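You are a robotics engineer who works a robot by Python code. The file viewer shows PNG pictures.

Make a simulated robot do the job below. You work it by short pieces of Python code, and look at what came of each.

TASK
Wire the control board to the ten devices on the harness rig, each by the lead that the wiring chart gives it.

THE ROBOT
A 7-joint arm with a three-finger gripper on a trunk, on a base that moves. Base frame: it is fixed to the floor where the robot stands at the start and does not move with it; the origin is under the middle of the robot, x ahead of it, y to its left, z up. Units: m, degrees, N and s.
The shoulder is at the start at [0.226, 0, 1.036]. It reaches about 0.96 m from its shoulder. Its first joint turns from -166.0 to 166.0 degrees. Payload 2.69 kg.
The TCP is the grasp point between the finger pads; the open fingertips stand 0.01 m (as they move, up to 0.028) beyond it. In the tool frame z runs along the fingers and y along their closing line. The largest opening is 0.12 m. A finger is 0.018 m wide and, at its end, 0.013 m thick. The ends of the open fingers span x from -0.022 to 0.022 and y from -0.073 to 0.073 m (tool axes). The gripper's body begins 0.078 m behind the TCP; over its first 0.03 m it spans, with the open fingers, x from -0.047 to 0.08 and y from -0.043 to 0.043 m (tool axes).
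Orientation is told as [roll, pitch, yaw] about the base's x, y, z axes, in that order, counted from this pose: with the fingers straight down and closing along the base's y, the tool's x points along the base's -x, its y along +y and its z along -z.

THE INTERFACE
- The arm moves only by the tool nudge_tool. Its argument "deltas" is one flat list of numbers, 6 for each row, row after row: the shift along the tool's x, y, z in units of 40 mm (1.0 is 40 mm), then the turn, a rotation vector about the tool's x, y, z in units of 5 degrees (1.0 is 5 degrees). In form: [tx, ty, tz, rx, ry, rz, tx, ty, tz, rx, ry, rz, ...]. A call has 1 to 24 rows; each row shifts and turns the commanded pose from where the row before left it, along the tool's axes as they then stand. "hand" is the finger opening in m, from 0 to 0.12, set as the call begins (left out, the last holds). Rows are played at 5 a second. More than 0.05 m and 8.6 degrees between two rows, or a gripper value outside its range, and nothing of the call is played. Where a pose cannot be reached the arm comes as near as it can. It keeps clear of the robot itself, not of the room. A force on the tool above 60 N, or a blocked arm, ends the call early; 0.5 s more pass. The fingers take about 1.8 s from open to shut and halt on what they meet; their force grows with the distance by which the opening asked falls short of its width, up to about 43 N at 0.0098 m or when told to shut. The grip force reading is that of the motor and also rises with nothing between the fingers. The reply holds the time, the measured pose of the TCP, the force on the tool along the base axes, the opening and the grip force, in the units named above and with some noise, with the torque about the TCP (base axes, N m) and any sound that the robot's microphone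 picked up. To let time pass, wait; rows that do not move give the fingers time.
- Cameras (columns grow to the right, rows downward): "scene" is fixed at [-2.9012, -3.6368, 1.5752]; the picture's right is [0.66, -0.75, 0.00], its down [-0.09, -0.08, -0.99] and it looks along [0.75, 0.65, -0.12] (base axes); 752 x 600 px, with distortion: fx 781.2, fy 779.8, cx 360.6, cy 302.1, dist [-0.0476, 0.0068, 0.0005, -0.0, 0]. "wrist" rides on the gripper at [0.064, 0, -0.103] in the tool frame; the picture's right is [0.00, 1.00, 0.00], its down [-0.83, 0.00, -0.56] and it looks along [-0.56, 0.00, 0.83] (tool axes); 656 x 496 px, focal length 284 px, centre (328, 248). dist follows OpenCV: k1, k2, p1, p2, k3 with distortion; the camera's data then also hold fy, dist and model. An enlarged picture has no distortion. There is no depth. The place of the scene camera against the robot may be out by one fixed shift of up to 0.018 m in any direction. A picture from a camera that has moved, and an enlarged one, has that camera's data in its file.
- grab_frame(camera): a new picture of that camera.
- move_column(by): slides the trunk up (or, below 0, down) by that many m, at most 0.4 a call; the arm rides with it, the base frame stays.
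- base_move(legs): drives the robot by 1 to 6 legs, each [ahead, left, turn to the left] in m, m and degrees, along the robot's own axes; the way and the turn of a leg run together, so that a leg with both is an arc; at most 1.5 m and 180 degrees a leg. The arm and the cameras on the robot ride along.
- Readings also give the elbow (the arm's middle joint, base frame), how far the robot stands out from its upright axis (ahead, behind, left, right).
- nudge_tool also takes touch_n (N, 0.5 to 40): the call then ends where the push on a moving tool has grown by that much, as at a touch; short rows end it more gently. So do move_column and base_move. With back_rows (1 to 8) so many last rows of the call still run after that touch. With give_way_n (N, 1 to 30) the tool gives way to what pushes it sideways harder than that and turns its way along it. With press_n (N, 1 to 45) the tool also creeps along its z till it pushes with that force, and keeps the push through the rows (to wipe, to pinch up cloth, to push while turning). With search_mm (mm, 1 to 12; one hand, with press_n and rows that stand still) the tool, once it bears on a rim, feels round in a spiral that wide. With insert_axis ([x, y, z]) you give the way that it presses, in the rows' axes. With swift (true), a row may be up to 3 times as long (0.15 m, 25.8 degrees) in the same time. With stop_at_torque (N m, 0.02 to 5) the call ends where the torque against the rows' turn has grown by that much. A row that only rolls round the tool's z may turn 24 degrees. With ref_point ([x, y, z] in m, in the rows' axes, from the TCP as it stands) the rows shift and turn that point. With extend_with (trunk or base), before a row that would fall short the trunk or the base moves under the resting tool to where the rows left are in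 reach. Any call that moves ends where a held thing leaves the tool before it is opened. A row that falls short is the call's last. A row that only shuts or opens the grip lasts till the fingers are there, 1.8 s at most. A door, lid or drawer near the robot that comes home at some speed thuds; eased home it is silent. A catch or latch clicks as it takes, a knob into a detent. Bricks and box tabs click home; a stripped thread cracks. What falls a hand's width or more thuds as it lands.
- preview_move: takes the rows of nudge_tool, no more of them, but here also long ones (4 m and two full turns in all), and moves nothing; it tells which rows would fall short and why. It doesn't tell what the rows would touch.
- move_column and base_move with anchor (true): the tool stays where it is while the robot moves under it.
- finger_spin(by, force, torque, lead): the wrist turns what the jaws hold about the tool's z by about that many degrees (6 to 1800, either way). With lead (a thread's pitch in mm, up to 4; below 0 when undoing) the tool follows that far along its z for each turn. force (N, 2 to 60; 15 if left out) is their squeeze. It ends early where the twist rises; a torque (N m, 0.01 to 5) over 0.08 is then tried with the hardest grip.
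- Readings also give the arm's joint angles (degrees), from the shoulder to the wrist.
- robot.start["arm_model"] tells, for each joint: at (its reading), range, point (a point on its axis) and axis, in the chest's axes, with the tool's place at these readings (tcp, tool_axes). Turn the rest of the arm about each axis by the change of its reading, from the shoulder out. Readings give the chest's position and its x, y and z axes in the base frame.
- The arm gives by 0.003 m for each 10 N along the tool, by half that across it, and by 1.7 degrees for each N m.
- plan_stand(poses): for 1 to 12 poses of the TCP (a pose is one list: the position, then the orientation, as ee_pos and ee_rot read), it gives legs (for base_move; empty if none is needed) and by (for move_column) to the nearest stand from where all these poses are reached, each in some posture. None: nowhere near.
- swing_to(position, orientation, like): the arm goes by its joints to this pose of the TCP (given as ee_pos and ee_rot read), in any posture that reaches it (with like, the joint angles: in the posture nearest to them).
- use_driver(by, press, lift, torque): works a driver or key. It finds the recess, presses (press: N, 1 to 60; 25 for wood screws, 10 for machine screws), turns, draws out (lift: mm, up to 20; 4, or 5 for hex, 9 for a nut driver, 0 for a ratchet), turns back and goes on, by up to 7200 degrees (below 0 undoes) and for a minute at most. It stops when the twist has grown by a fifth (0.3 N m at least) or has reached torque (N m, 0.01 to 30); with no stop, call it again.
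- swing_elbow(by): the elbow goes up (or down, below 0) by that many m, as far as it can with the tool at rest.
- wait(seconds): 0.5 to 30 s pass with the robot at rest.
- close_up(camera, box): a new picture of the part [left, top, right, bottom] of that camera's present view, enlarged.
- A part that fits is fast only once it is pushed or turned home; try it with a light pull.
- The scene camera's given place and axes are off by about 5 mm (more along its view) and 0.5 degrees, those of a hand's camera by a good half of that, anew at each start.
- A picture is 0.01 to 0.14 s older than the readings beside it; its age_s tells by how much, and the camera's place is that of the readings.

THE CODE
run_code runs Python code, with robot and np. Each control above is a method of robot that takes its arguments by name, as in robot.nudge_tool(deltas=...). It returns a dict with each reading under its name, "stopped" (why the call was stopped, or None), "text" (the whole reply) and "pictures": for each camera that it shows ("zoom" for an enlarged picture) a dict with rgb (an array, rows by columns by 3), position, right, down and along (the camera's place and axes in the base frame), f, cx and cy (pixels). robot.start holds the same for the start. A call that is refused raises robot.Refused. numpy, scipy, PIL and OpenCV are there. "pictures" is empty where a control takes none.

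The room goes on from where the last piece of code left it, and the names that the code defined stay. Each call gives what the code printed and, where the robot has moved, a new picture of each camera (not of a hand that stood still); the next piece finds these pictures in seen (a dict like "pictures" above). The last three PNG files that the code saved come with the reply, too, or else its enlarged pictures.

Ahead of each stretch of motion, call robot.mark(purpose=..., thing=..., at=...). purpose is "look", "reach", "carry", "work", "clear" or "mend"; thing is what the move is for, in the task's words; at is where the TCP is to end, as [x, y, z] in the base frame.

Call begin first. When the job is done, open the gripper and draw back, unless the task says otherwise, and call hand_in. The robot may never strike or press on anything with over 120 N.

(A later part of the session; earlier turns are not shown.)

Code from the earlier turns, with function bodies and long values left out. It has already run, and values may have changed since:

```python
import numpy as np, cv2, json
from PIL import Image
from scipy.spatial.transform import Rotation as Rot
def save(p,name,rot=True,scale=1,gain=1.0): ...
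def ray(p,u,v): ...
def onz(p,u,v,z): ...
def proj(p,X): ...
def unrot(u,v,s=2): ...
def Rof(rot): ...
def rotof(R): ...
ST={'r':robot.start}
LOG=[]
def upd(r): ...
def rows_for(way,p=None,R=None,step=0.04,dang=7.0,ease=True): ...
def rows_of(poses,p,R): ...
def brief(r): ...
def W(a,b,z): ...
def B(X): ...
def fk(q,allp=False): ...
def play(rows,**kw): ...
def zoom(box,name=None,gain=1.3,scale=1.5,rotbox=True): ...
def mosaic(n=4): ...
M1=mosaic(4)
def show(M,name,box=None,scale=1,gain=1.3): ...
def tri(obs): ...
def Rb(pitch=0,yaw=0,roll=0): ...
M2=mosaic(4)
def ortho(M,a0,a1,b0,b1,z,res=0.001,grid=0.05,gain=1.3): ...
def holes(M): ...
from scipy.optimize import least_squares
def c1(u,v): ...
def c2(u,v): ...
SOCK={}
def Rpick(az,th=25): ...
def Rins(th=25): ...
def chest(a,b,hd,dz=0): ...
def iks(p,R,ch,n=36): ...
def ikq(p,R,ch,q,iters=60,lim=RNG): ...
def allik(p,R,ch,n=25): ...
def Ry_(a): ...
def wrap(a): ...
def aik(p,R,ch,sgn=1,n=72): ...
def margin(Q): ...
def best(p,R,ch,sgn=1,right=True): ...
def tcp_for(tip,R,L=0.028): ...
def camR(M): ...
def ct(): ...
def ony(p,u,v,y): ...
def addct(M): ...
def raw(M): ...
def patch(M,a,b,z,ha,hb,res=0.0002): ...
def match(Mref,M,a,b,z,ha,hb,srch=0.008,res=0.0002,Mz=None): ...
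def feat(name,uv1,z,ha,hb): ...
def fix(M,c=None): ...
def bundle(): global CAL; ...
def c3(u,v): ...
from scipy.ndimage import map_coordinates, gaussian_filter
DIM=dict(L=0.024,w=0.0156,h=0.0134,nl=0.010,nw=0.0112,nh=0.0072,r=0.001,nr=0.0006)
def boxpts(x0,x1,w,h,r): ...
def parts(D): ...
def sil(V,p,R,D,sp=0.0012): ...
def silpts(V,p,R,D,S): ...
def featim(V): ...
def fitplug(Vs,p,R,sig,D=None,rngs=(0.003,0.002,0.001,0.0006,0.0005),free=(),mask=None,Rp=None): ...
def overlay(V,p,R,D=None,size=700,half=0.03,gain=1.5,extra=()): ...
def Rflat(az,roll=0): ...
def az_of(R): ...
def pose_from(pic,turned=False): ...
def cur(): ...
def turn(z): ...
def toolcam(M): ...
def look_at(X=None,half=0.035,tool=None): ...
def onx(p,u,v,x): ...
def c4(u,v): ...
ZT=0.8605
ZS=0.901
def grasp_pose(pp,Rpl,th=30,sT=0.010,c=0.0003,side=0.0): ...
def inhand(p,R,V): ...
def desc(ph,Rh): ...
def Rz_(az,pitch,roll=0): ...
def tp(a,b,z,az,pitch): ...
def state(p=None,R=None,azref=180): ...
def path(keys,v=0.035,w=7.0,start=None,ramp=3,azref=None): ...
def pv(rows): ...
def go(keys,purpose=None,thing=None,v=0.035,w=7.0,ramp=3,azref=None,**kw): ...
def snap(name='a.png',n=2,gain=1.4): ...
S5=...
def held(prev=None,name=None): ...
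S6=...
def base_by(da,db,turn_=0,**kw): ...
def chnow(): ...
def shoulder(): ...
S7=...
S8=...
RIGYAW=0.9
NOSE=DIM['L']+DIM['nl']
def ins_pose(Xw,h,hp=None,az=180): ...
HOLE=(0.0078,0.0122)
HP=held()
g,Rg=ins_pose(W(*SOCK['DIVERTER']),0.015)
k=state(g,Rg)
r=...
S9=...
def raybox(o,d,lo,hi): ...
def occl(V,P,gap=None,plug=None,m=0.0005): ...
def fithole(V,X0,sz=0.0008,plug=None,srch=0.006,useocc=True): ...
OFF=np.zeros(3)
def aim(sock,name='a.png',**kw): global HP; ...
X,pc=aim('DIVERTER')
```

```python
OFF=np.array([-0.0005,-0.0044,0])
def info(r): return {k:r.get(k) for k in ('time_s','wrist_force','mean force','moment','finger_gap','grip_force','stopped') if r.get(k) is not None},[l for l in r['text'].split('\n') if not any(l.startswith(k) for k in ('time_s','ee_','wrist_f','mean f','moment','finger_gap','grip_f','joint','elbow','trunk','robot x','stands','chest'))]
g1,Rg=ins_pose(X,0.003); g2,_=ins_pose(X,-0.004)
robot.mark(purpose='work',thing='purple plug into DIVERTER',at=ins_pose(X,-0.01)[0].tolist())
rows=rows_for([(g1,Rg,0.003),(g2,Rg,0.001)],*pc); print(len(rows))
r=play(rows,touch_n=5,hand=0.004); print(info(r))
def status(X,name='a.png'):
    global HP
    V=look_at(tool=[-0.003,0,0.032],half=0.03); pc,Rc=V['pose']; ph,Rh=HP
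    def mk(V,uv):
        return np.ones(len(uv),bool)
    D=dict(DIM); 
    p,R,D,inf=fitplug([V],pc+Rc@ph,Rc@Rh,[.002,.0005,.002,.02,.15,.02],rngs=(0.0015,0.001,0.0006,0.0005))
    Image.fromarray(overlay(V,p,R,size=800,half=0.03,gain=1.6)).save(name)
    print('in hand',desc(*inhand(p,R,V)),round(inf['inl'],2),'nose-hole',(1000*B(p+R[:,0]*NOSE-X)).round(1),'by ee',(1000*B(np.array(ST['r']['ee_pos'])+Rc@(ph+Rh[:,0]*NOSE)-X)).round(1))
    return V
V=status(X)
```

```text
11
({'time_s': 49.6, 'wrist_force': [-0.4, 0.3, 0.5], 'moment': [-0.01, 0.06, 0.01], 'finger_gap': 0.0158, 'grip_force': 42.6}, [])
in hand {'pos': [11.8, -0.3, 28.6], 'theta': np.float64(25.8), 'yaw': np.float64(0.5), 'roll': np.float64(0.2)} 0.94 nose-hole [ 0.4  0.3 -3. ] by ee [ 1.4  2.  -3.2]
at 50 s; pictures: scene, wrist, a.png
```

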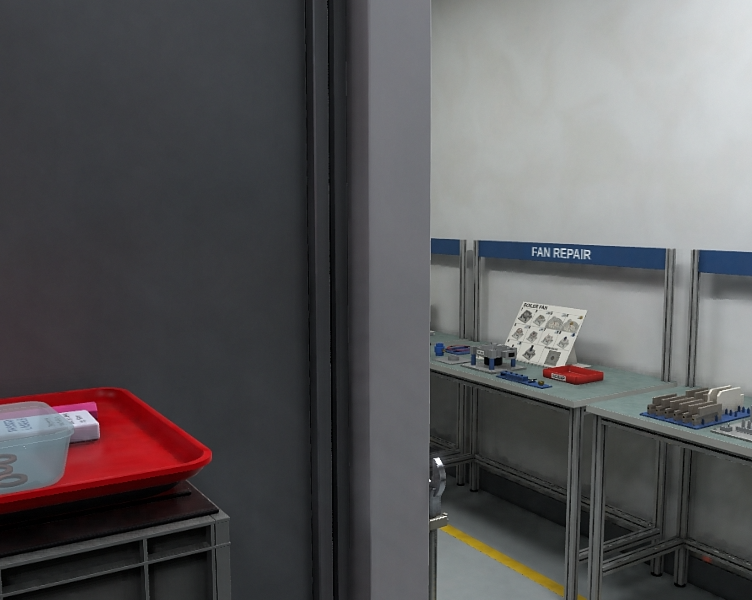

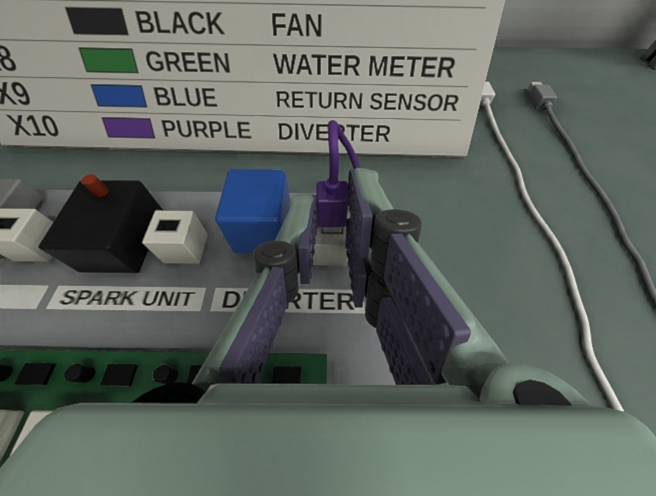

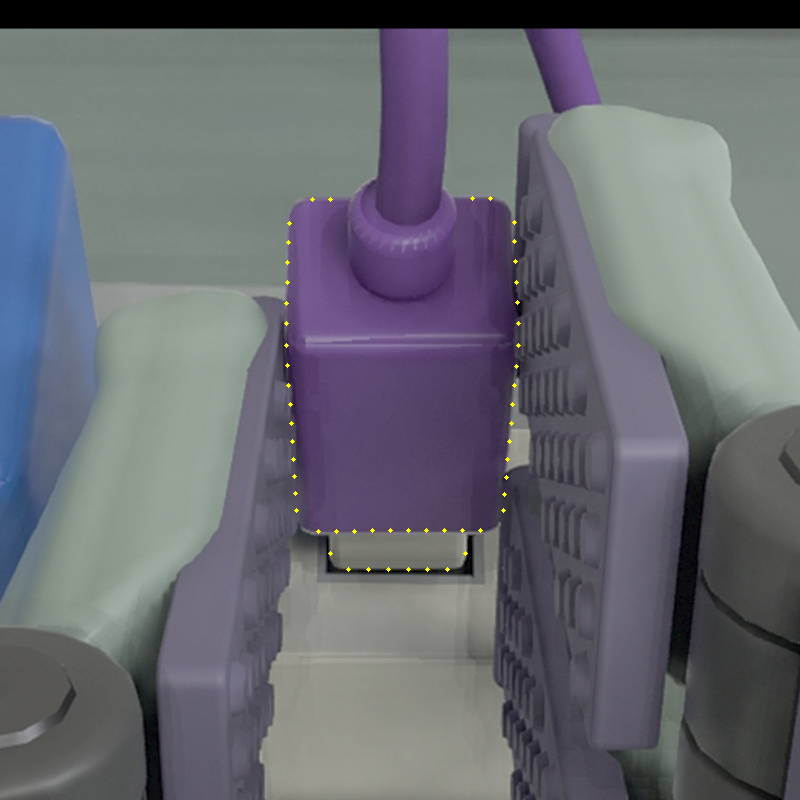

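```python
def localize(names,V0=None,off=None,verbose=True,srch=0.005):
    """shift of the rig against the given camera pose, from the rays to several holes"""
    off=OFF if off is None else off; A=np.zeros((3,3)); b=np.zeros(3); rays=[]
    for n in names:
        X0=W(*(SOCK[n]+off)); V=V0 or look_at(X0,0.02)
        try: X,q,_=fithole(V,X0,sz=0.0001,srch=srch,useocc='pose' in V)
        except Exception as e: continue
        if q<0.45: continue
        d=X-V['position']; d/=np.linalg.norm(d); Mx=np.eye(3)-np.outer(d,d); A+=Mx; b+=Mx@(X-W(*SOCK[n])); rays.append((n,Mx,X,q))
    if len(rays)<2: print('too few',[r[0] for r in rays]); return None
    o=np.linalg.solve(A,b)
    if verbose: print('offset mm',(1000*B(o)).round(1),'sd/0.1mm',(np.sqrt(np.diag(np.linalg.inv(A)))*0.1).round(2),[(n,round(q,2),round(1000*np.linalg.norm(Mx@(X-W(*SOCK[n])-o)),2)) for n,Mx,X,q in rays])
    return B(o)
localize(['FAN','SPARK UNIT'])
for nm,Vv in (('M1',fix(M1)),('M2',fix(M2)),('S5',S5),('S6',S6),('S7',S7),('S8',S8),('S9',S9)):
    print(nm,end=' ')
    vis=[n for n in SOCK if (lambda u:10<u[0]<Vv['rgb'].shape[1]-10 and 10<u[1]<Vv['rgb'].shape[0]-10)(proj(Vv,W(*SOCK[n])))]
    o=localize(vis,Vv,off=np.zeros(3) if nm in('M1','M2','S5','S6') else OFF,verbose=False); print(None if o is None else (1000*o).round(1))
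V=look_at(tool=[-0.014,0,0.04],half=0.012); show(V,'a.png',scale=1.8,gain=1.5)
```

```text
offset mm [ 0.4 -4.  -3.6] sd/0.1mm [0.27 0.2  0.27] [('FAN', 0.58, np.float64(0.08)), ('SPARK UNIT', 0.81, np.float64(0.08))]
M1 [1.  0.  0.1]
M2 [-0.7 -0.  -0.2]
S5 [-0.6 -2.2  1.2]
S6 [ 0.5 -4.7  2.3]
S7 [ 1.1 -5.4 -1.7]
S8 [ 0.2 -5.5 -0.5]
S9 [ 0.7 -4.5 -2.9]
at 50 s; pictures: a.png
```

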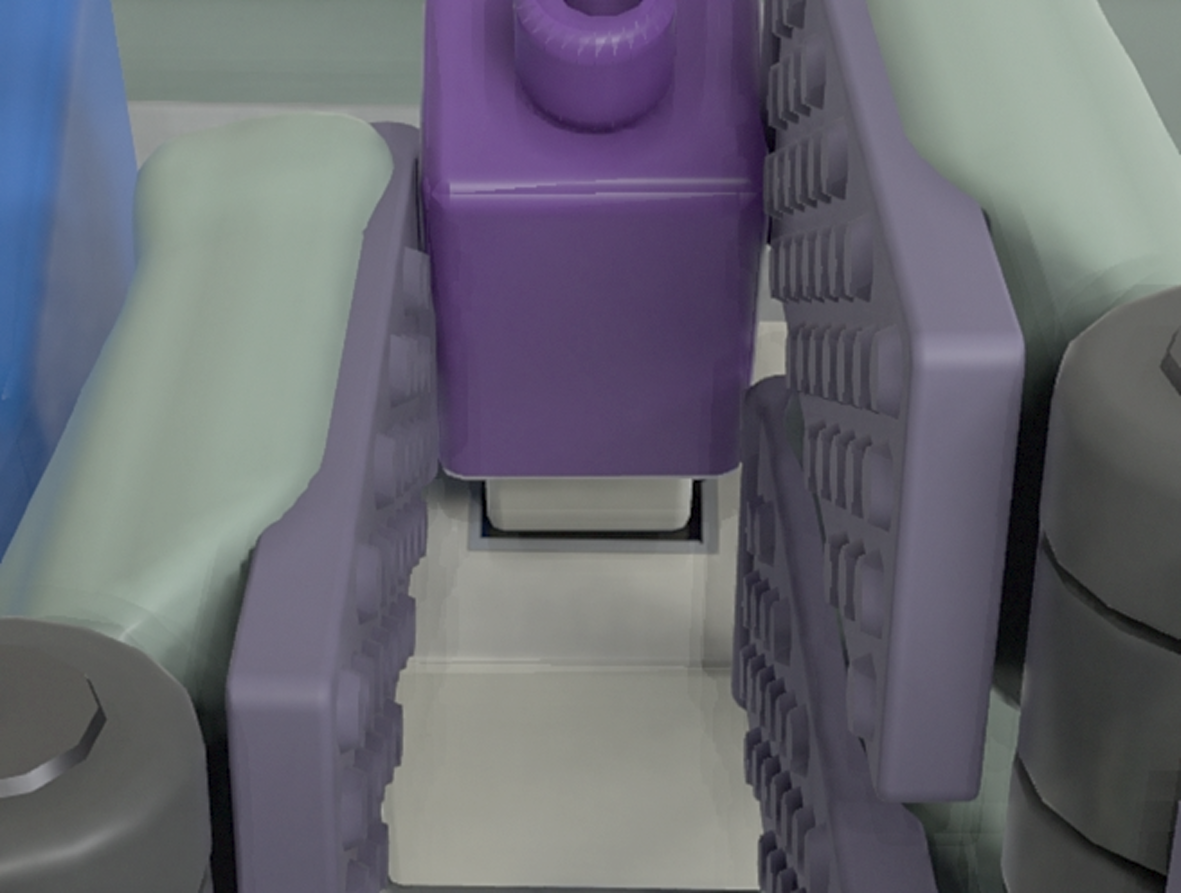

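```python
X=W(*(SOCK['DIVERTER']+np.array([0.0004,-0.0042,-0.0036])))
def shift(d,step=0.001,extra=0,**kw):
    p,R=cur(); rows=rows_for([(p+np.array(d),R,step)],p,R)
    if extra: rows=np.vstack([rows,np.zeros((extra,6))])
    r=play(rows,**kw); print(info(r)); return r
r=shift([0,0,-0.011],0.001,touch_n=6)
V=status(X)
```

```text
({'time_s': 51.9, 'wrist_force': [-0.6, -0.4, -1.2], 'moment': [0.0, -0.01, -0.05], 'finger_gap': 0.0158, 'grip_force': 42.7, 'stopped': "stopped in row 9: the force on the tool changed by as much as was asked; the commanded pose now lies on the row's line, as far along as the tool got"}, ["stopped in row 9: the force on the tool changed by as much as was asked; the commanded pose now lies on the row's line, as far along as the tool got"])
in hand {'pos': [11.5, -0.3, 29.8], 'theta': np.float64(24.4), 'yaw': np.float64(0.9), 'roll': np.float64(0.3)} 0.93 nose-hole [-1.5 -0.3 -3.2] by ee [ 0.8  0.8 -1.7]
at 52 s; pictures: scene, wrist, a.png
```

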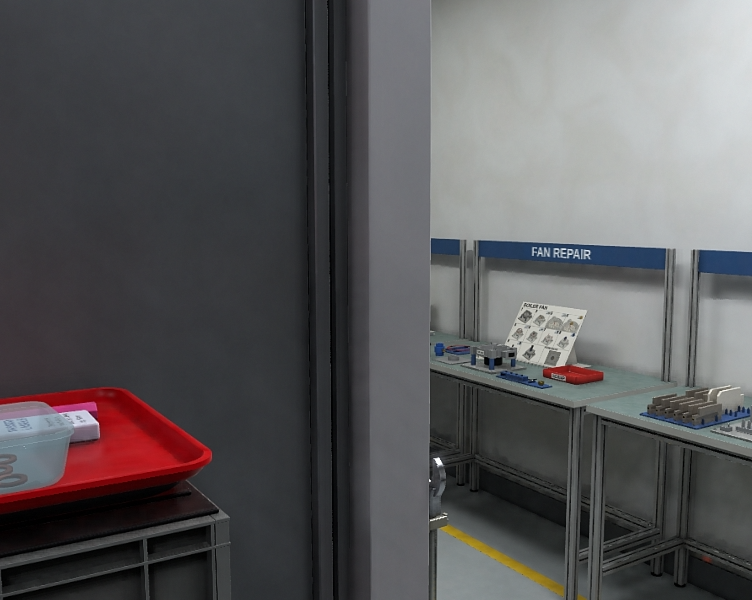

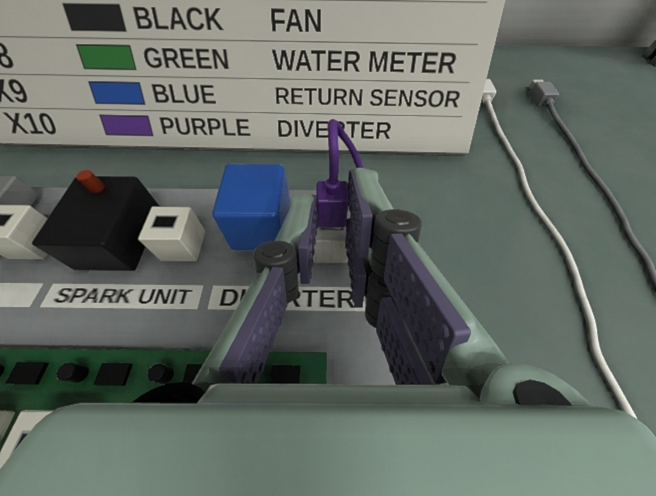

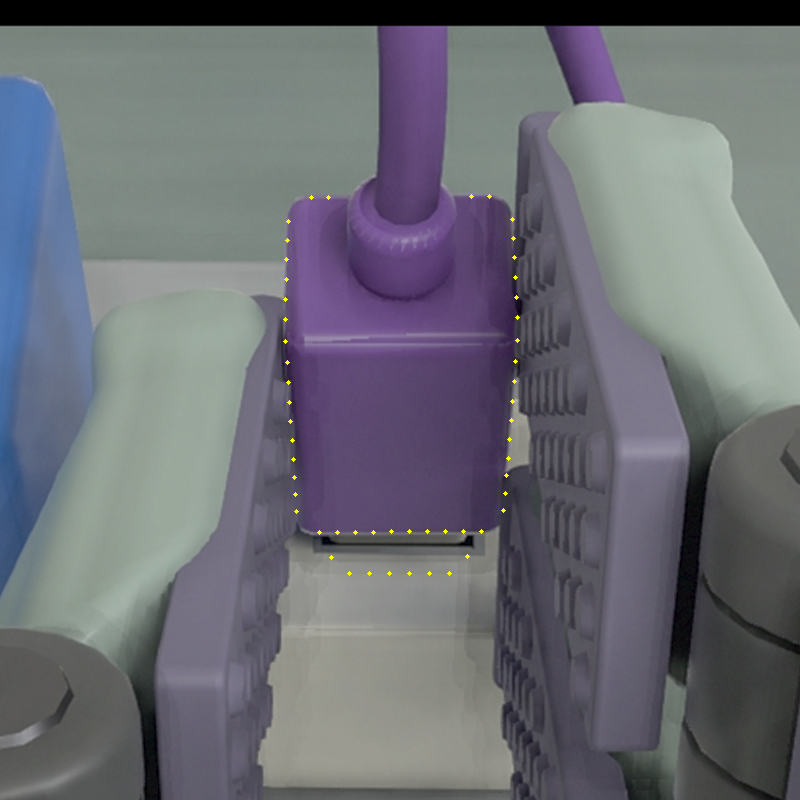

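```python
p,R=cur(); z0=p[2]
r=shift([0,0,-0.007],0.001,extra=3,touch_n=20)
print(cur()[0]-p); V=status(X); localize(['FAN','SPARK UNIT'],off=np.array([0.0004,-0.0042,-0.003]))
```

```text
({'time_s': 54.0, 'wrist_force': [2.9, -1.5, 7.7], 'mean force': [2.77, -1.38, 6.88], 'moment': [-0.14, -0.29, -0.02], 'finger_gap': 0.0158, 'grip_force': 42.4}, [])
[ 0.00042155  0.00006662 -0.00098841]
in hand {'pos': [11.8, -0.3, 28.4], 'theta': np.float64(27.1), 'yaw': np.float64(1.1), 'roll': np.float64(-0.3)} 0.8 nose-hole [-0.1 -0.1 -2.9] by ee [ 1.   1.7 -2.9]
offset mm [ 1.7 -3.4 -2.8] sd/0.1mm [0.28 0.21 0.26] [('FAN', 0.47, np.float64(0.11)), ('SPARK UNIT', 1.0, np.float64(0.11))]
at 54 s; pictures: scene, wrist, a.png
```

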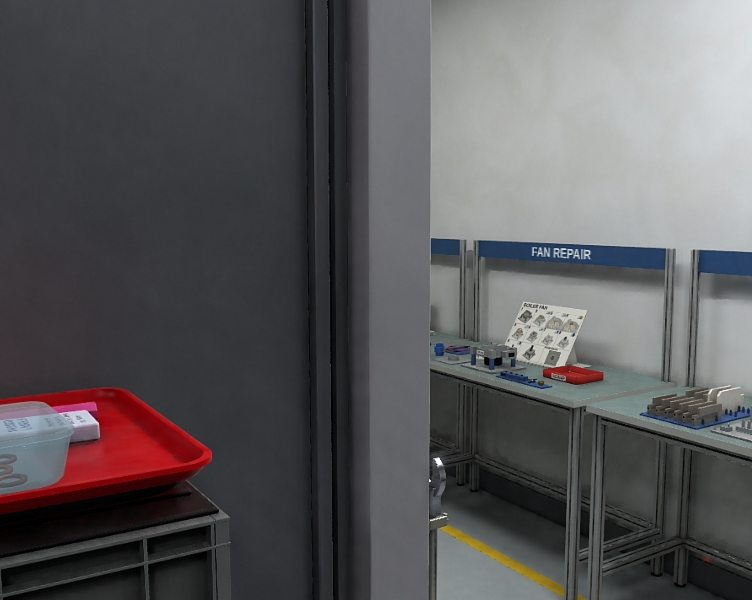

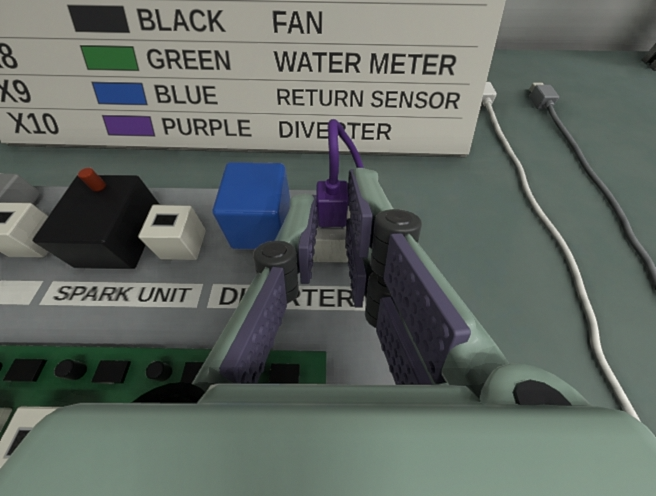

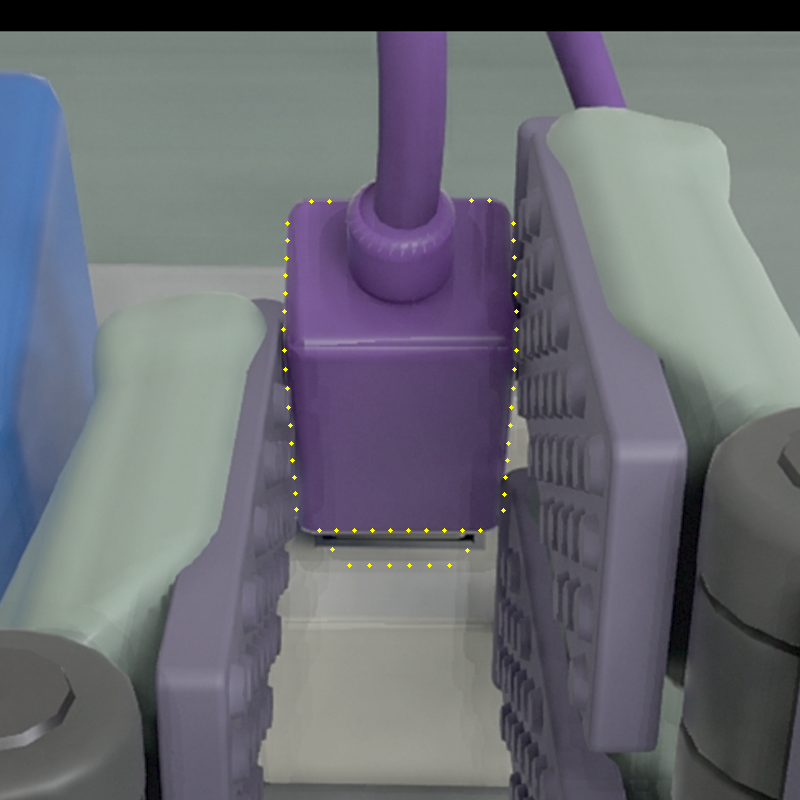

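```python
print(LOG[-2]['ee_rot'],LOG[-1]['ee_rot'],LOG[-2]['joint angles'],LOG[-1]['joint angles'],LOG[-2]['chest position'],LOG[-1]['chest position'])
p,R=cur()
r=shift(W(0.001,0,-0.008),0.001,extra=3,touch_n=15)
print(B(cur()[0]-p),r['ee_rot']); V=status(X)
```

```text
[0.1, 65.6, 162.8] [0.0, 66.3, 163.3] [100.2, 51.1, -55.7, 106.9, -125.3, 61.5, -0.9] [100.6, 50.5, -55.8, 107.0, -125.0, 60.7, -1.9] [0.0445, -0.2576, 1.0382] [0.0442, -0.2574, 1.0384]
({'time_s': 56.6, 'wrist_force': [0.5, -0.8, 13.3], 'mean force': [-0.03, 0.21, 12.35], 'moment': [-0.14, -0.3, -0.04], 'finger_gap': 0.0158, 'grip_force': 42.7}, ['heard: snap'])
[ 0.00057337  0.00010097 -0.00596586] [0.3, 66.5, 163.3]
in hand {'pos': [11.5, -0.3, 30.2], 'theta': np.float64(24.6), 'yaw': np.float64(0.9), 'roll': np.float64(0.6)} 0.98 nose-hole [ 0.6  0.1 -9.7] by ee [ 1.   0.4 -6.7]
at 57 s; pictures: scene, wrist, a.png
```

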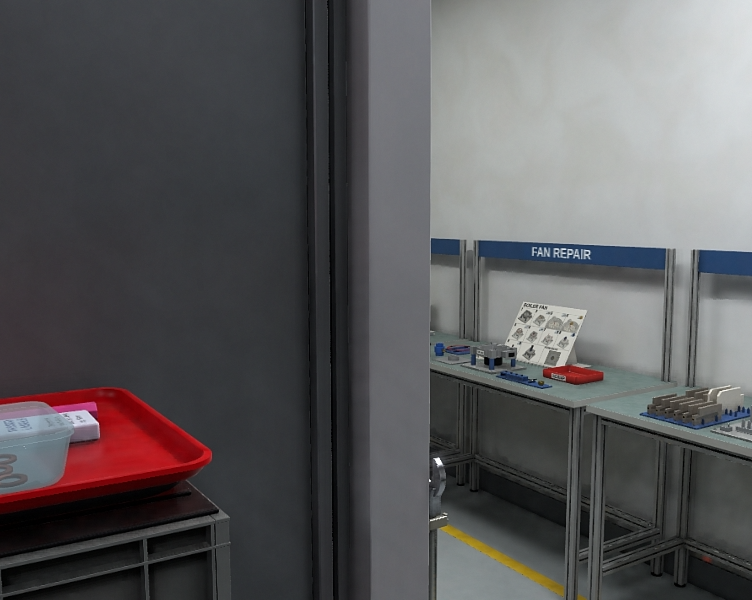

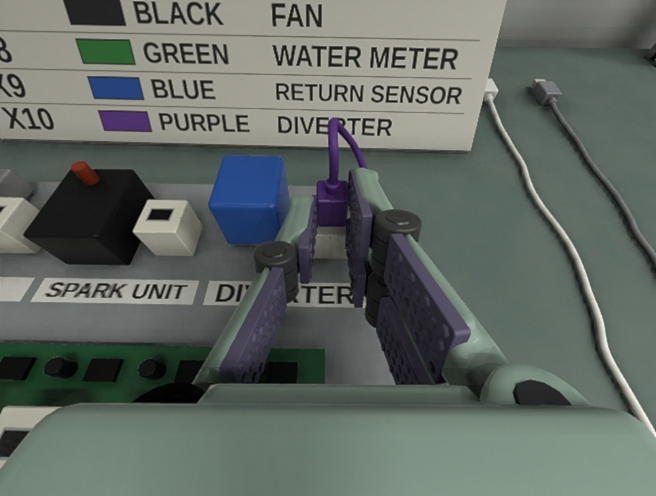

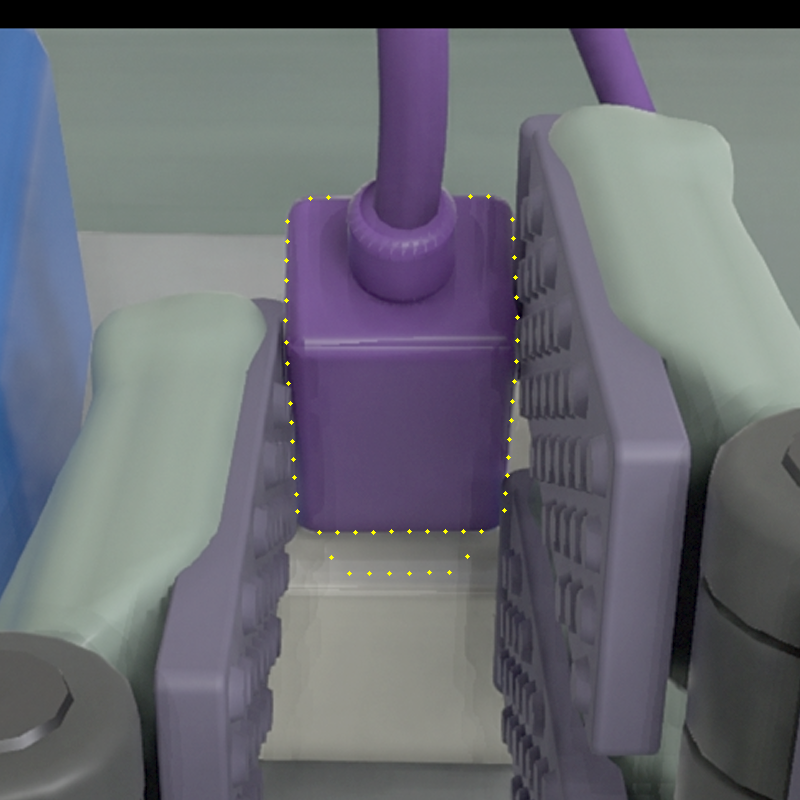

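```python
p,R=cur()
r=shift(W(-0.0008,0,0.012),0.002,extra=3)
print(B(cur()[0]-p),r['ee_rot']); V=status(X)
```

```text
({'time_s': 58.7, 'wrist_force': [-1.4, 0.9, -8.5], 'mean force': [-2.22, 0.97, -9.29], 'moment': [0.1, 0.4, -0.02], 'finger_gap': 0.0158, 'grip_force': 43.2}, [])
[-0.00065666 -0.0009243   0.00254938] [-0.4, 64.4, 162.9]
in hand {'pos': [11.7, -0.3, 28.9], 'theta': np.float64(26.7), 'yaw': np.float64(0.7), 'roll': np.float64(0.5)} 0.93 nose-hole [-1.2 -0.6 -7.6] by ee [ 0.6  2.1 -5.5]
at 59 s; pictures: scene, wrist, a.png
```

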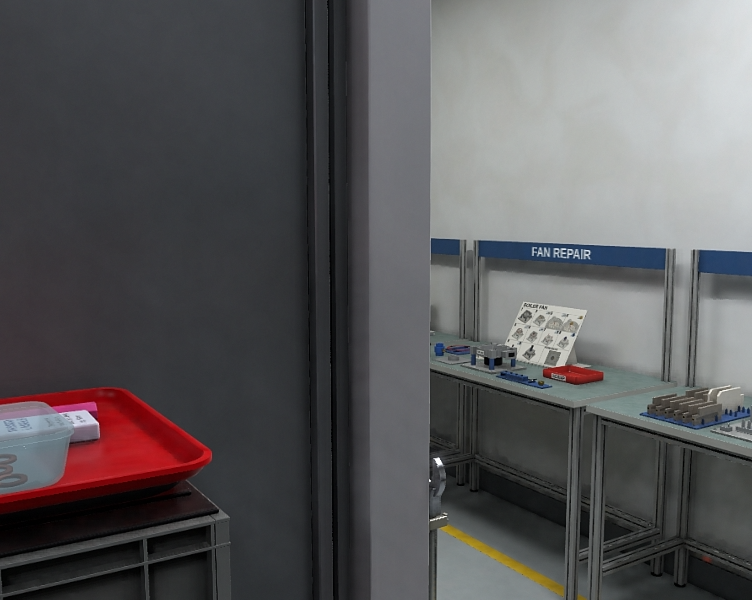

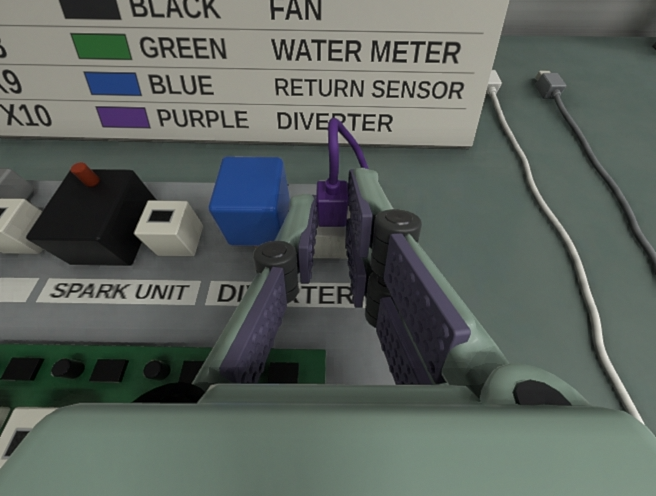

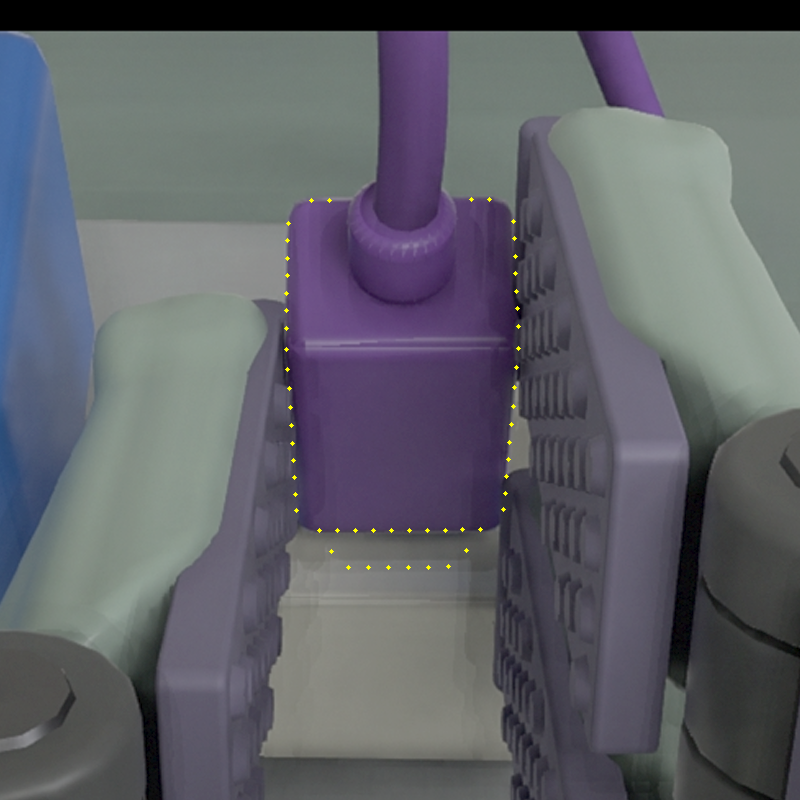

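```python
r=shift(W(0.0005,0,-0.0055),0.003)
def release(thing,op=0.024,back=0.055):
    p,R=cur(); robot.mark(purpose='clear',thing=thing,at=(p-R[:,2]*back).tolist())
    r=play(np.zeros((1,6)),hand=op); return p,R
p,R=release('purple plug in DIVERTER'); k=state(p-R[:,2]*0.05+[0,0,0.004],R)
r=go([k,(0.70,-0.55,1.02,183,35)],'reach','purple lead, second plug',v=0.03)
if r: S10=snap(n=4)
```

```text
({'time_s': 59.4, 'wrist_force': [0.6, 0.5, 2.5], 'moment': [-0.04, -0.06, -0.01], 'finger_gap': 0.0158, 'grip_force': 42.7}, [])
10 rows; t 63.4 tip [  0.7003  -0.5478   1.019  182.915   35.0423] F [-0.3, -0.8, 0.6] gap 0.0236 0.0 q [102.0, 79.4, -48.0, 98.1, -100.0, 97.6, 3.5]  []
at 63 s; pictures: scene, wrist, a.png
```

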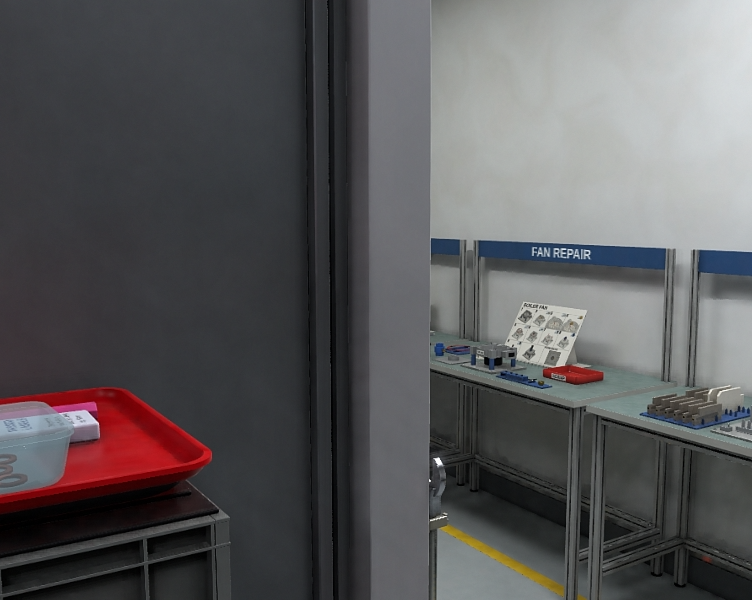

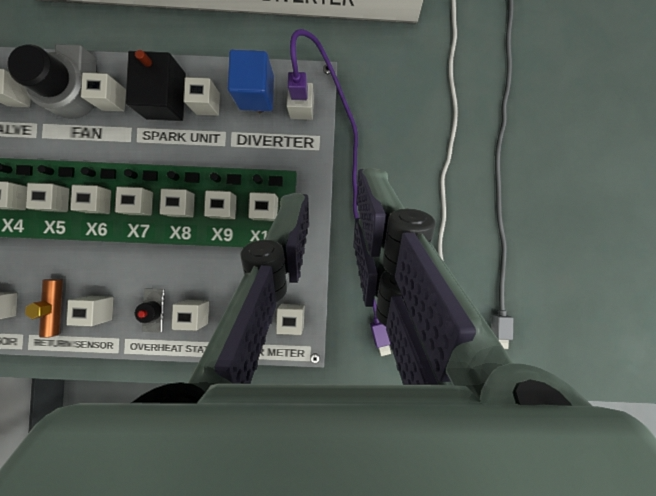

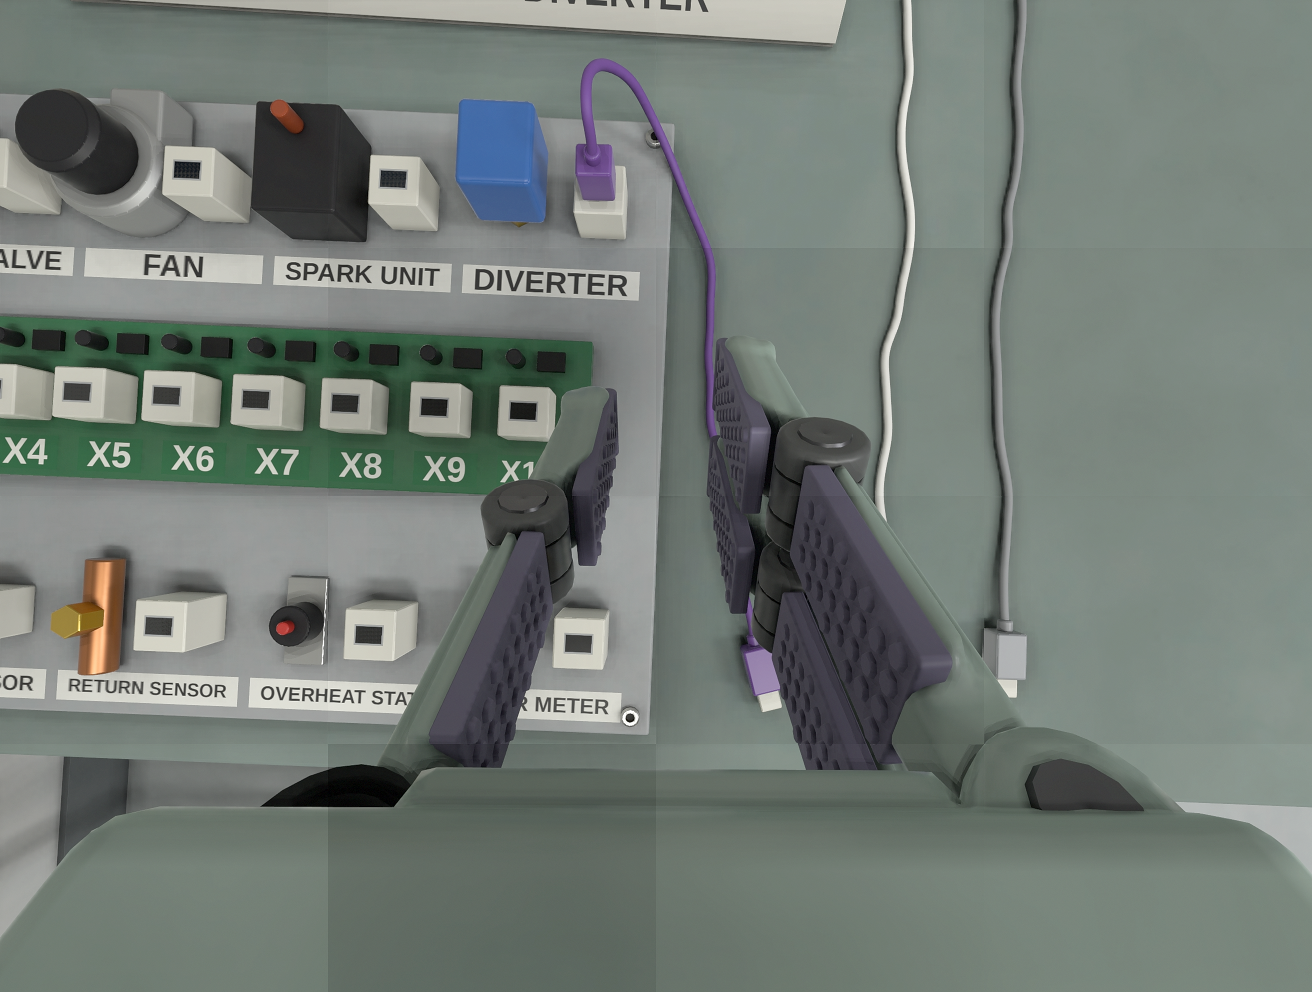

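```python
o=localize(['FAN','SPARK UNIT','X5','X6','X7','X8','X9','X10','RETURN SENSOR','OVERHEAT STAT','WATER METER'])
for n in ('X9','X10','OVERHEAT STAT','WATER METER','SPARK UNIT'):
    V=look_at(W(*(SOCK[n]+o)),0.016); X0=W(*(SOCK[n]+o)); Xh,q,_=fithole(V,X0,sz=0.00001)
    g=V['rgb'].astype(np.float32).mean(2); Rr=Rflat(RIGYAW); out=[]
    for ax,ot in ((0,1),(1,0)):
        ts=np.arange(-0.015,0.015,0.00005); P=Xh+ts[:,None,None]*Rr[:,ax]+np.linspace(-.002,.002,9)[None,:,None]*Rr[:,ot]
        uv=proj(V,P); pr=map_coordinates(g,[uv[...,1]-.5,uv[...,0]-.5],order=1).mean(1); d=np.abs(np.gradient(gaussian_filter(pr,2)))
        pk=[round(ts[i]*1000,2) for i in range(1,len(ts)-1) if d[i]>d[i-1] and d[i]>=d[i+1] and d[i]>0.7]; out.append(pk)
    print(n,out)
def findplug(a,b,az,name='a.png',roll=0,z=None,half=0.04,sig=None,V=None,rngs=(0.005,0.003,0.002,0.001,0.0006)):
    z=z or ZT+OFF[2]+(DIM['h'] if roll==0 else DIM['w'])/2; R=Rflat(az,roll); p=W(a,b,z)
    V=V or look_at(p+R[:,0]*0.015,half)
    def mk(V,uv):
        P=V['position']+np.array([ray(V,u,v) for u,v in uv]); return ~occl(V,P)
    p,R,D,inf=fitplug([V],p,R,sig or [.005,.005,.0015,.02,.02,.2],rngs=rngs,mask=mk)
    if name: Image.fromarray(overlay(V,p,R,size=600)).save(name)
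    print('plug',B(p).round(4),'az',az_of(R).round(1),'up',R[2].round(2),'fit',round(inf['inl'],2),inf['n']); return p,R,V
def guess(S,rear,nose,k=2,z=None):
    z=z or ZT+0.007; A=B(onz(S,rear[0]*k,rear[1]*k,z)); N=B(onz(S,nose[0]*k,nose[1]*k,z))
    return A[0],A[1],np.degrees(np.arctan2(N[1]-A[1],N[0]-A[0]))
OFF=o.copy(); gs=guess(S10,(757,645),(771,709)); print(gs)
p,R,V=findplug(*gs)
```

```text
offset mm [-0.9 -4.7 -2.4] sd/0.1mm [0.05 0.06 0.1 ] [('FAN', 0.92, np.float64(0.29)), ('SPARK UNIT', 0.94, np.float64(0.16)), ('X5', 0.92, np.float64(0.34)), ('X6', 0.94, np.float64(0.17)), ('X7', 0.97, np.float64(0.05)), ('X8', 0.94, np.float64(0.11)), ('X9', 0.92, np.float64(0.22)), ('X10', 0.64, np.float64(0.27)), ('RETURN SENSOR', 0.89, np.float64(0.23)), ('OVERHEAT STAT', 0.92, np.float64(0.4))]
X9 [[np.float64(-13.85), np.float64(-12.0), np.float64(-11.4), np.float64(-4.85), np.float64(-3.95), np.float64(3.95), np.float64(4.85), np.float64(11.2), np.float64(11.75)], [np.float64(-12.2), np.float64(-11.85), np.float64(-11.2), np.float64(-6.85), np.float64(-6.05), np.float64(6.1), np.float64(6.8), np.float64(11.35)]]
X10 [[np.float64(-13.85), np.float64(-11.95), np.float64(-11.45), np.float64(-4.85), np.float64(-3.95), np.float64(3.95), np.float64(4.85), np.float64(11.2), np.float64(11.75)], [np.float64(-14.9), np.float64(-11.95), np.float64(-11.65), np.float64(-11.05), np.float64(-6.75), np.float64(-5.95), np.float64(6.2), np.float64(6.9), np.float64(11.2), np.float64(11.7)]]
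OVERHEAT STAT [[np.float64(-11.55), np.float64(-4.85), np.float64(-4.4), np.float64(-3.95), np.float64(3.95), np.float64(4.85), np.float64(11.4), np.float64(11.75), np.float64(12.0)], [np.float64(-12.3), np.float64(-11.9), np.float64(-11.65), np.float64(-11.25), np.float64(-6.85), np.float64(-6.05), np.float64(6.1), np.float64(6.8), np.float64(11.2)]]
Traceback (most recent call last):
  File "code45", line 4, in <module>
    V=look_at(W(*(SOCK[n]+o)),0.016); X0=W(*(SOCK[n]+o)); Xh,q,_=fithole(V,X0,sz=0.00001)
                                                                 ~~~~~~~^^^^^^^^^^^^^^^^^
  File "code37", line 36, in fithole
    o=least_squares(res,X,x_scale=1e-3); X=o.x
  File "code37", line 34, in res
    hit=np.array([onz(V,u,v,x[2]) for u,v in q]); r=((hit-x-off[ok])*nr[ok]).sum(1)/0.0002
                                                      ~~~^~
ValueError: operands could not be broadcast together with shapes (0,) (3,)
at 63 s; pictures: 335_zoom.png, 337_zoom.png, 339_zoom.png
```

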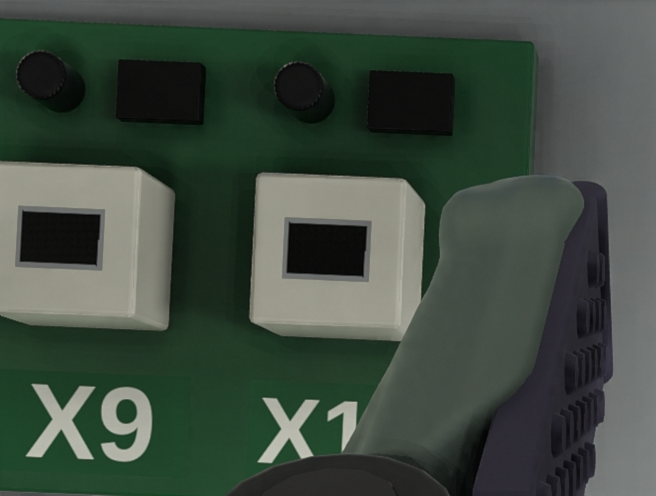

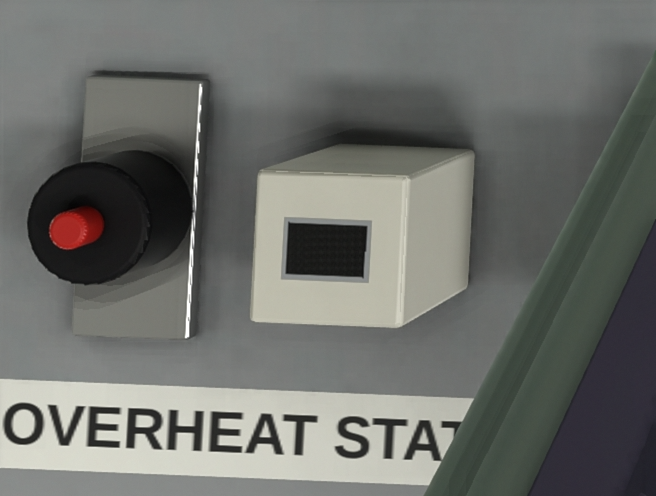

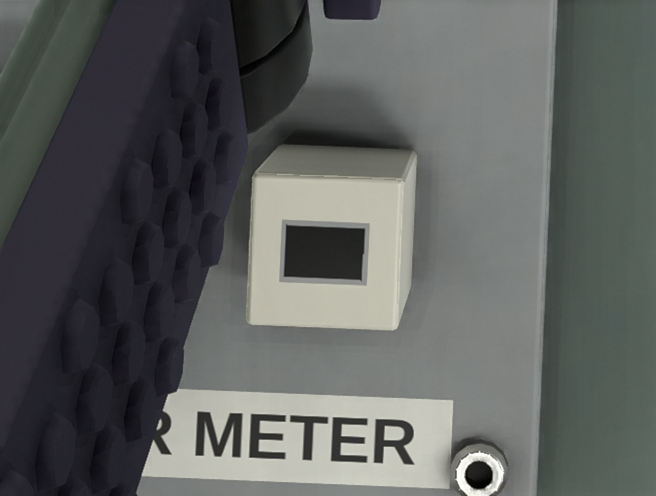

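```python
HOLE=(0.0079,0.01215)
def occl(V,P,gap=None,plug=None,m=0.0005):
    pc,Rc=V['pose']; o=Rc.T@(V['position']-pc); d=(P-V['position'])@Rc; g=(gap or ST['r']['finger_gap'])/2-m
    out=np.zeros(P.shape[:-1],bool)
    for x0,x1,sg in ((0.004,0.022,1),(-0.022,-0.004,1),(-0.009,0.009,-1)):
        ys=sorted([sg*g,sg*(g+0.015)]); out|=raybox(o,d,np.array([x0-m,ys[0],-0.02]),np.array([x1+m,ys[1],0.028+m]))
        ys=sorted([sg*(g+0.004),sg*(g+0.021)]); out|=raybox(o,d,np.array([x0-0.002,ys[0],-0.034]),np.array([x1+0.002,ys[1],-0.017]))
    if plug is not None:
        p,R=plug; o=R.T@(V['position']-p); d=(P-V['position'])@R
        out|=raybox(o,d,np.array([0,-DIM['w']/2,-DIM['h']/2]),np.array([DIM['L'],DIM['w']/2,DIM['h']/2]))|raybox(o,d,np.array([0,-DIM['nw']/2,-DIM['nh']/2]),np.array([NOSE+m,DIM['nw']/2,DIM['nh']/2+m]))
    return out
def findplug(a,b,az,name='a.png',roll=0,z=None,half=0.04,sig=None,V=None,rngs=(0.005,0.003,0.002,0.001,0.0006)):
    z=z or ZT+OFF[2]+(DIM['h'] if roll==0 else DIM['w'])/2; R=Rflat(az,roll); p=W(a,b,z)
    V=V or look_at(p+R[:,0]*0.015,half)
    def mk(V,uv):
        P=V['position']+np.array([ray(V,u,v) for u,v in uv]); return ~occl(V,P)
    p,R,D,inf=fitplug([V],p,R,sig or [.005,.005,.0015,.02,.02,.2],rngs=rngs,mask=mk)
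    if name: Image.fromarray(overlay(V,p,R,size=600)).save(name)
    print('plug',B(p).round(4),'az',az_of(R).round(1),'up',R[2].round(2),'fit',round(inf['inl'],2),inf['n']); return p,R,V
def guess(S,rear,nose,k=2,z=None):
    z=z or ZT+0.007; A=B(onz(S,rear[0]*k,rear[1]*k,z)); N=B(onz(S,nose[0]*k,nose[1]*k,z))
    return A[0],A[1],np.degrees(np.arctan2(N[1]-A[1],N[0]-A[0]))
OFF=o.copy(); gs=guess(S10,(757,645),(771,709)); print(gs)
p,R,V=findplug(*gs)
TH=33
g,Rg=grasp_pose(p,R,th=TH,sT=0.011); k=state(g,Rg); print(k,best(g,Rg,chnow()))
print(pv(path([(k[0]+0.01,k[1],0.95,k[3],-12),(k[0],k[1],k[2]+0.022,k[3],k[4]),k])[0]))
```

```text
(np.float64(0.6110321903819447), np.float64(-0.604092399047891), np.float64(-164.64704155685465))
plug [ 0.6099 -0.6043  0.864 ] az -163.5 up [0. 0. 1.] fit 0.86 42
[  0.59930907  -0.60742825   0.8697995  196.4883661  -33.        ] (np.float64(3.638588152665889), array([  84.13756254,  109.36141185, -112.27255573,   66.59192758,  -75.57371601,  109.21977223,  -23.22263298]))
every row is in reach
at 63 s; pictures: scene, wrist, a.png
```

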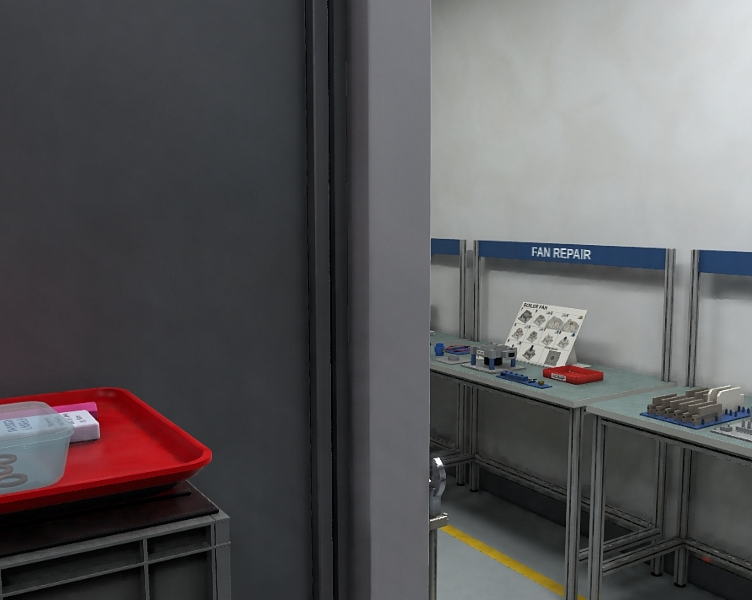

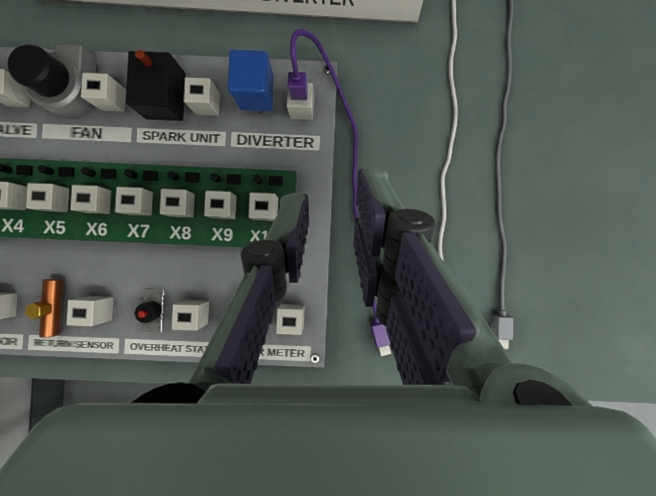

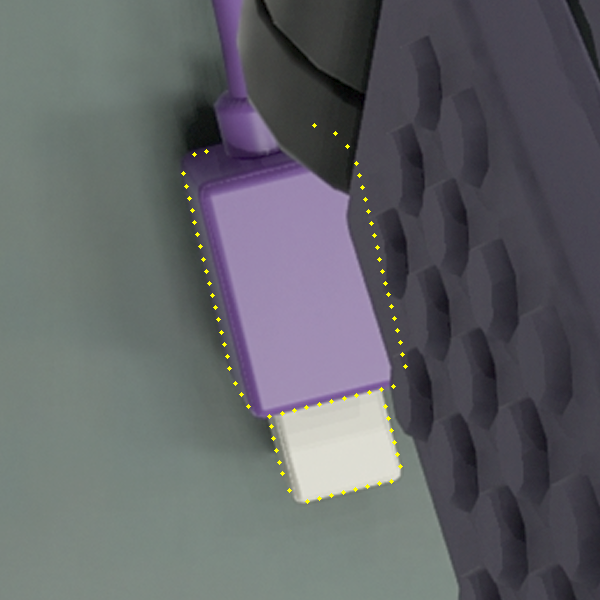

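```python
TH=32; STG=0.0105
def descend_grip(p,R,thing,side=0.0,th=None,sT=None,roll=0,name='a.png',minfit=0.75):
    global HP
    th=th or TH; sT=sT or STG
    Bp=B(p); p,R,V=findplug(Bp[0],Bp[1],az_of(R),name=None,z=Bp[2],half=0.032,sig=[.005,.005,.003,.02,.02,.2],roll=roll)
    Bp=B(p); V=look_at(p+R[:,0]*0.012,0.026)
    def mk(V,uv):
        P=V['position']+np.array([ray(V,u,v) for u,v in uv]); return ~occl(V,P)
    p,R,D,inf=fitplug([V],p,R,[.003,.003,.003,.02,.02,.1],mask=mk,rngs=(0.002,0.001,0.0006,0.0005))
    im1=overlay(V,p,R,size=600)
    g,Rg=grasp_pose(p,R,th=th,sT=sT,c=0,side=side); pc,Rc=V['pose']; print('to go',(1000*B(g-pc)).round(1),'turn',np.degrees(Rot.from_matrix(Rc.T@Rg).magnitude()).round(1),'fit',round(inf['inl'],2),'plug z',p[2].round(4))
    if inf['inl']<minfit or np.linalg.norm((g-pc)[:2])>0.015:
        Image.fromarray(im1).save(name); print('NOT GRIPPED'); return False
    rows=rows_for([(g+[0,0,0.012],Rg,0.005),(g+[0,0,0.003],Rg,0.0045),(g-[0,0,0.003],Rg,0.00075)],pc,Rc,dang=2)
    r=play(rows,touch_n=2.2); print(len(rows),(r['stopped'] or 'no touch')[:20],r['wrist_force'])
    V=look_at(tool=[0.004,0,0.028],half=0.026); p2,R2,D,inf=fitplug([V],p,R,[.003,.003,.003,.02,.02,.1],mask=mk)
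    left=1000*B(grasp_pose(p2,R2,th=th,sT=sT,c=0)[0]-V['pose'][0]); print('left',left.round(1),round(inf['inl'],2))
    if left[2]<-2.2 or np.abs(left[:2]).max()>3.5:
        Image.fromarray(np.hstack([im1,overlay(V,p2,R2,size=600)])).save(name); print('NOT GRIPPED'); return False
    r=play(np.zeros((1,6)),hand=0.004); print(info(r))
    ph,Rh=inhand(p2,R2,V); ph[1]=-0.0003; HP=(ph,Rh)
    HP=held(name='_t.png'); Image.fromarray(np.hstack([im1,cv2.resize(np.array(Image.open('_t.png')),(600,600))])).save(name)
    import os; os.remove('_t.png'); return True
g,Rg=grasp_pose(p,R,th=TH,sT=STG); k=state(g,Rg)
r=go([(k[0]+0.015,k[1]+0.004,0.94,k[3]-2,-14),(k[0],k[1],k[2]+0.024,k[3],k[4])],'reach','purple lead, second plug',v=0.03,w=7)
if r: ok=descend_grip(p,R,'purple')
```

```text
12 rows; t 66.3 tip [  0.5997  -0.6087   0.8956 196.4997 -32.1334] F [0.7, 0.0, 0.2] gap 0.0236 0.2 q [85.2, 109.6, -107.7, 66.4, -77.3, 112.4, -23.5]  []
plug [ 0.6076 -0.6044  0.8658] az -163.0 up [0. 0. 1.] fit 1.0 56
to go [ -2.2   1.3 -24.6] turn 0.5 fit 1.0 plug z 0.8658
13 stopped in row 10: t [-0.3, 0.4, 0.4]
left [-0.3  0.4 -2.3] 1.0
NOT GRIPPED
at 69 s; pictures: scene, wrist, a.png
```

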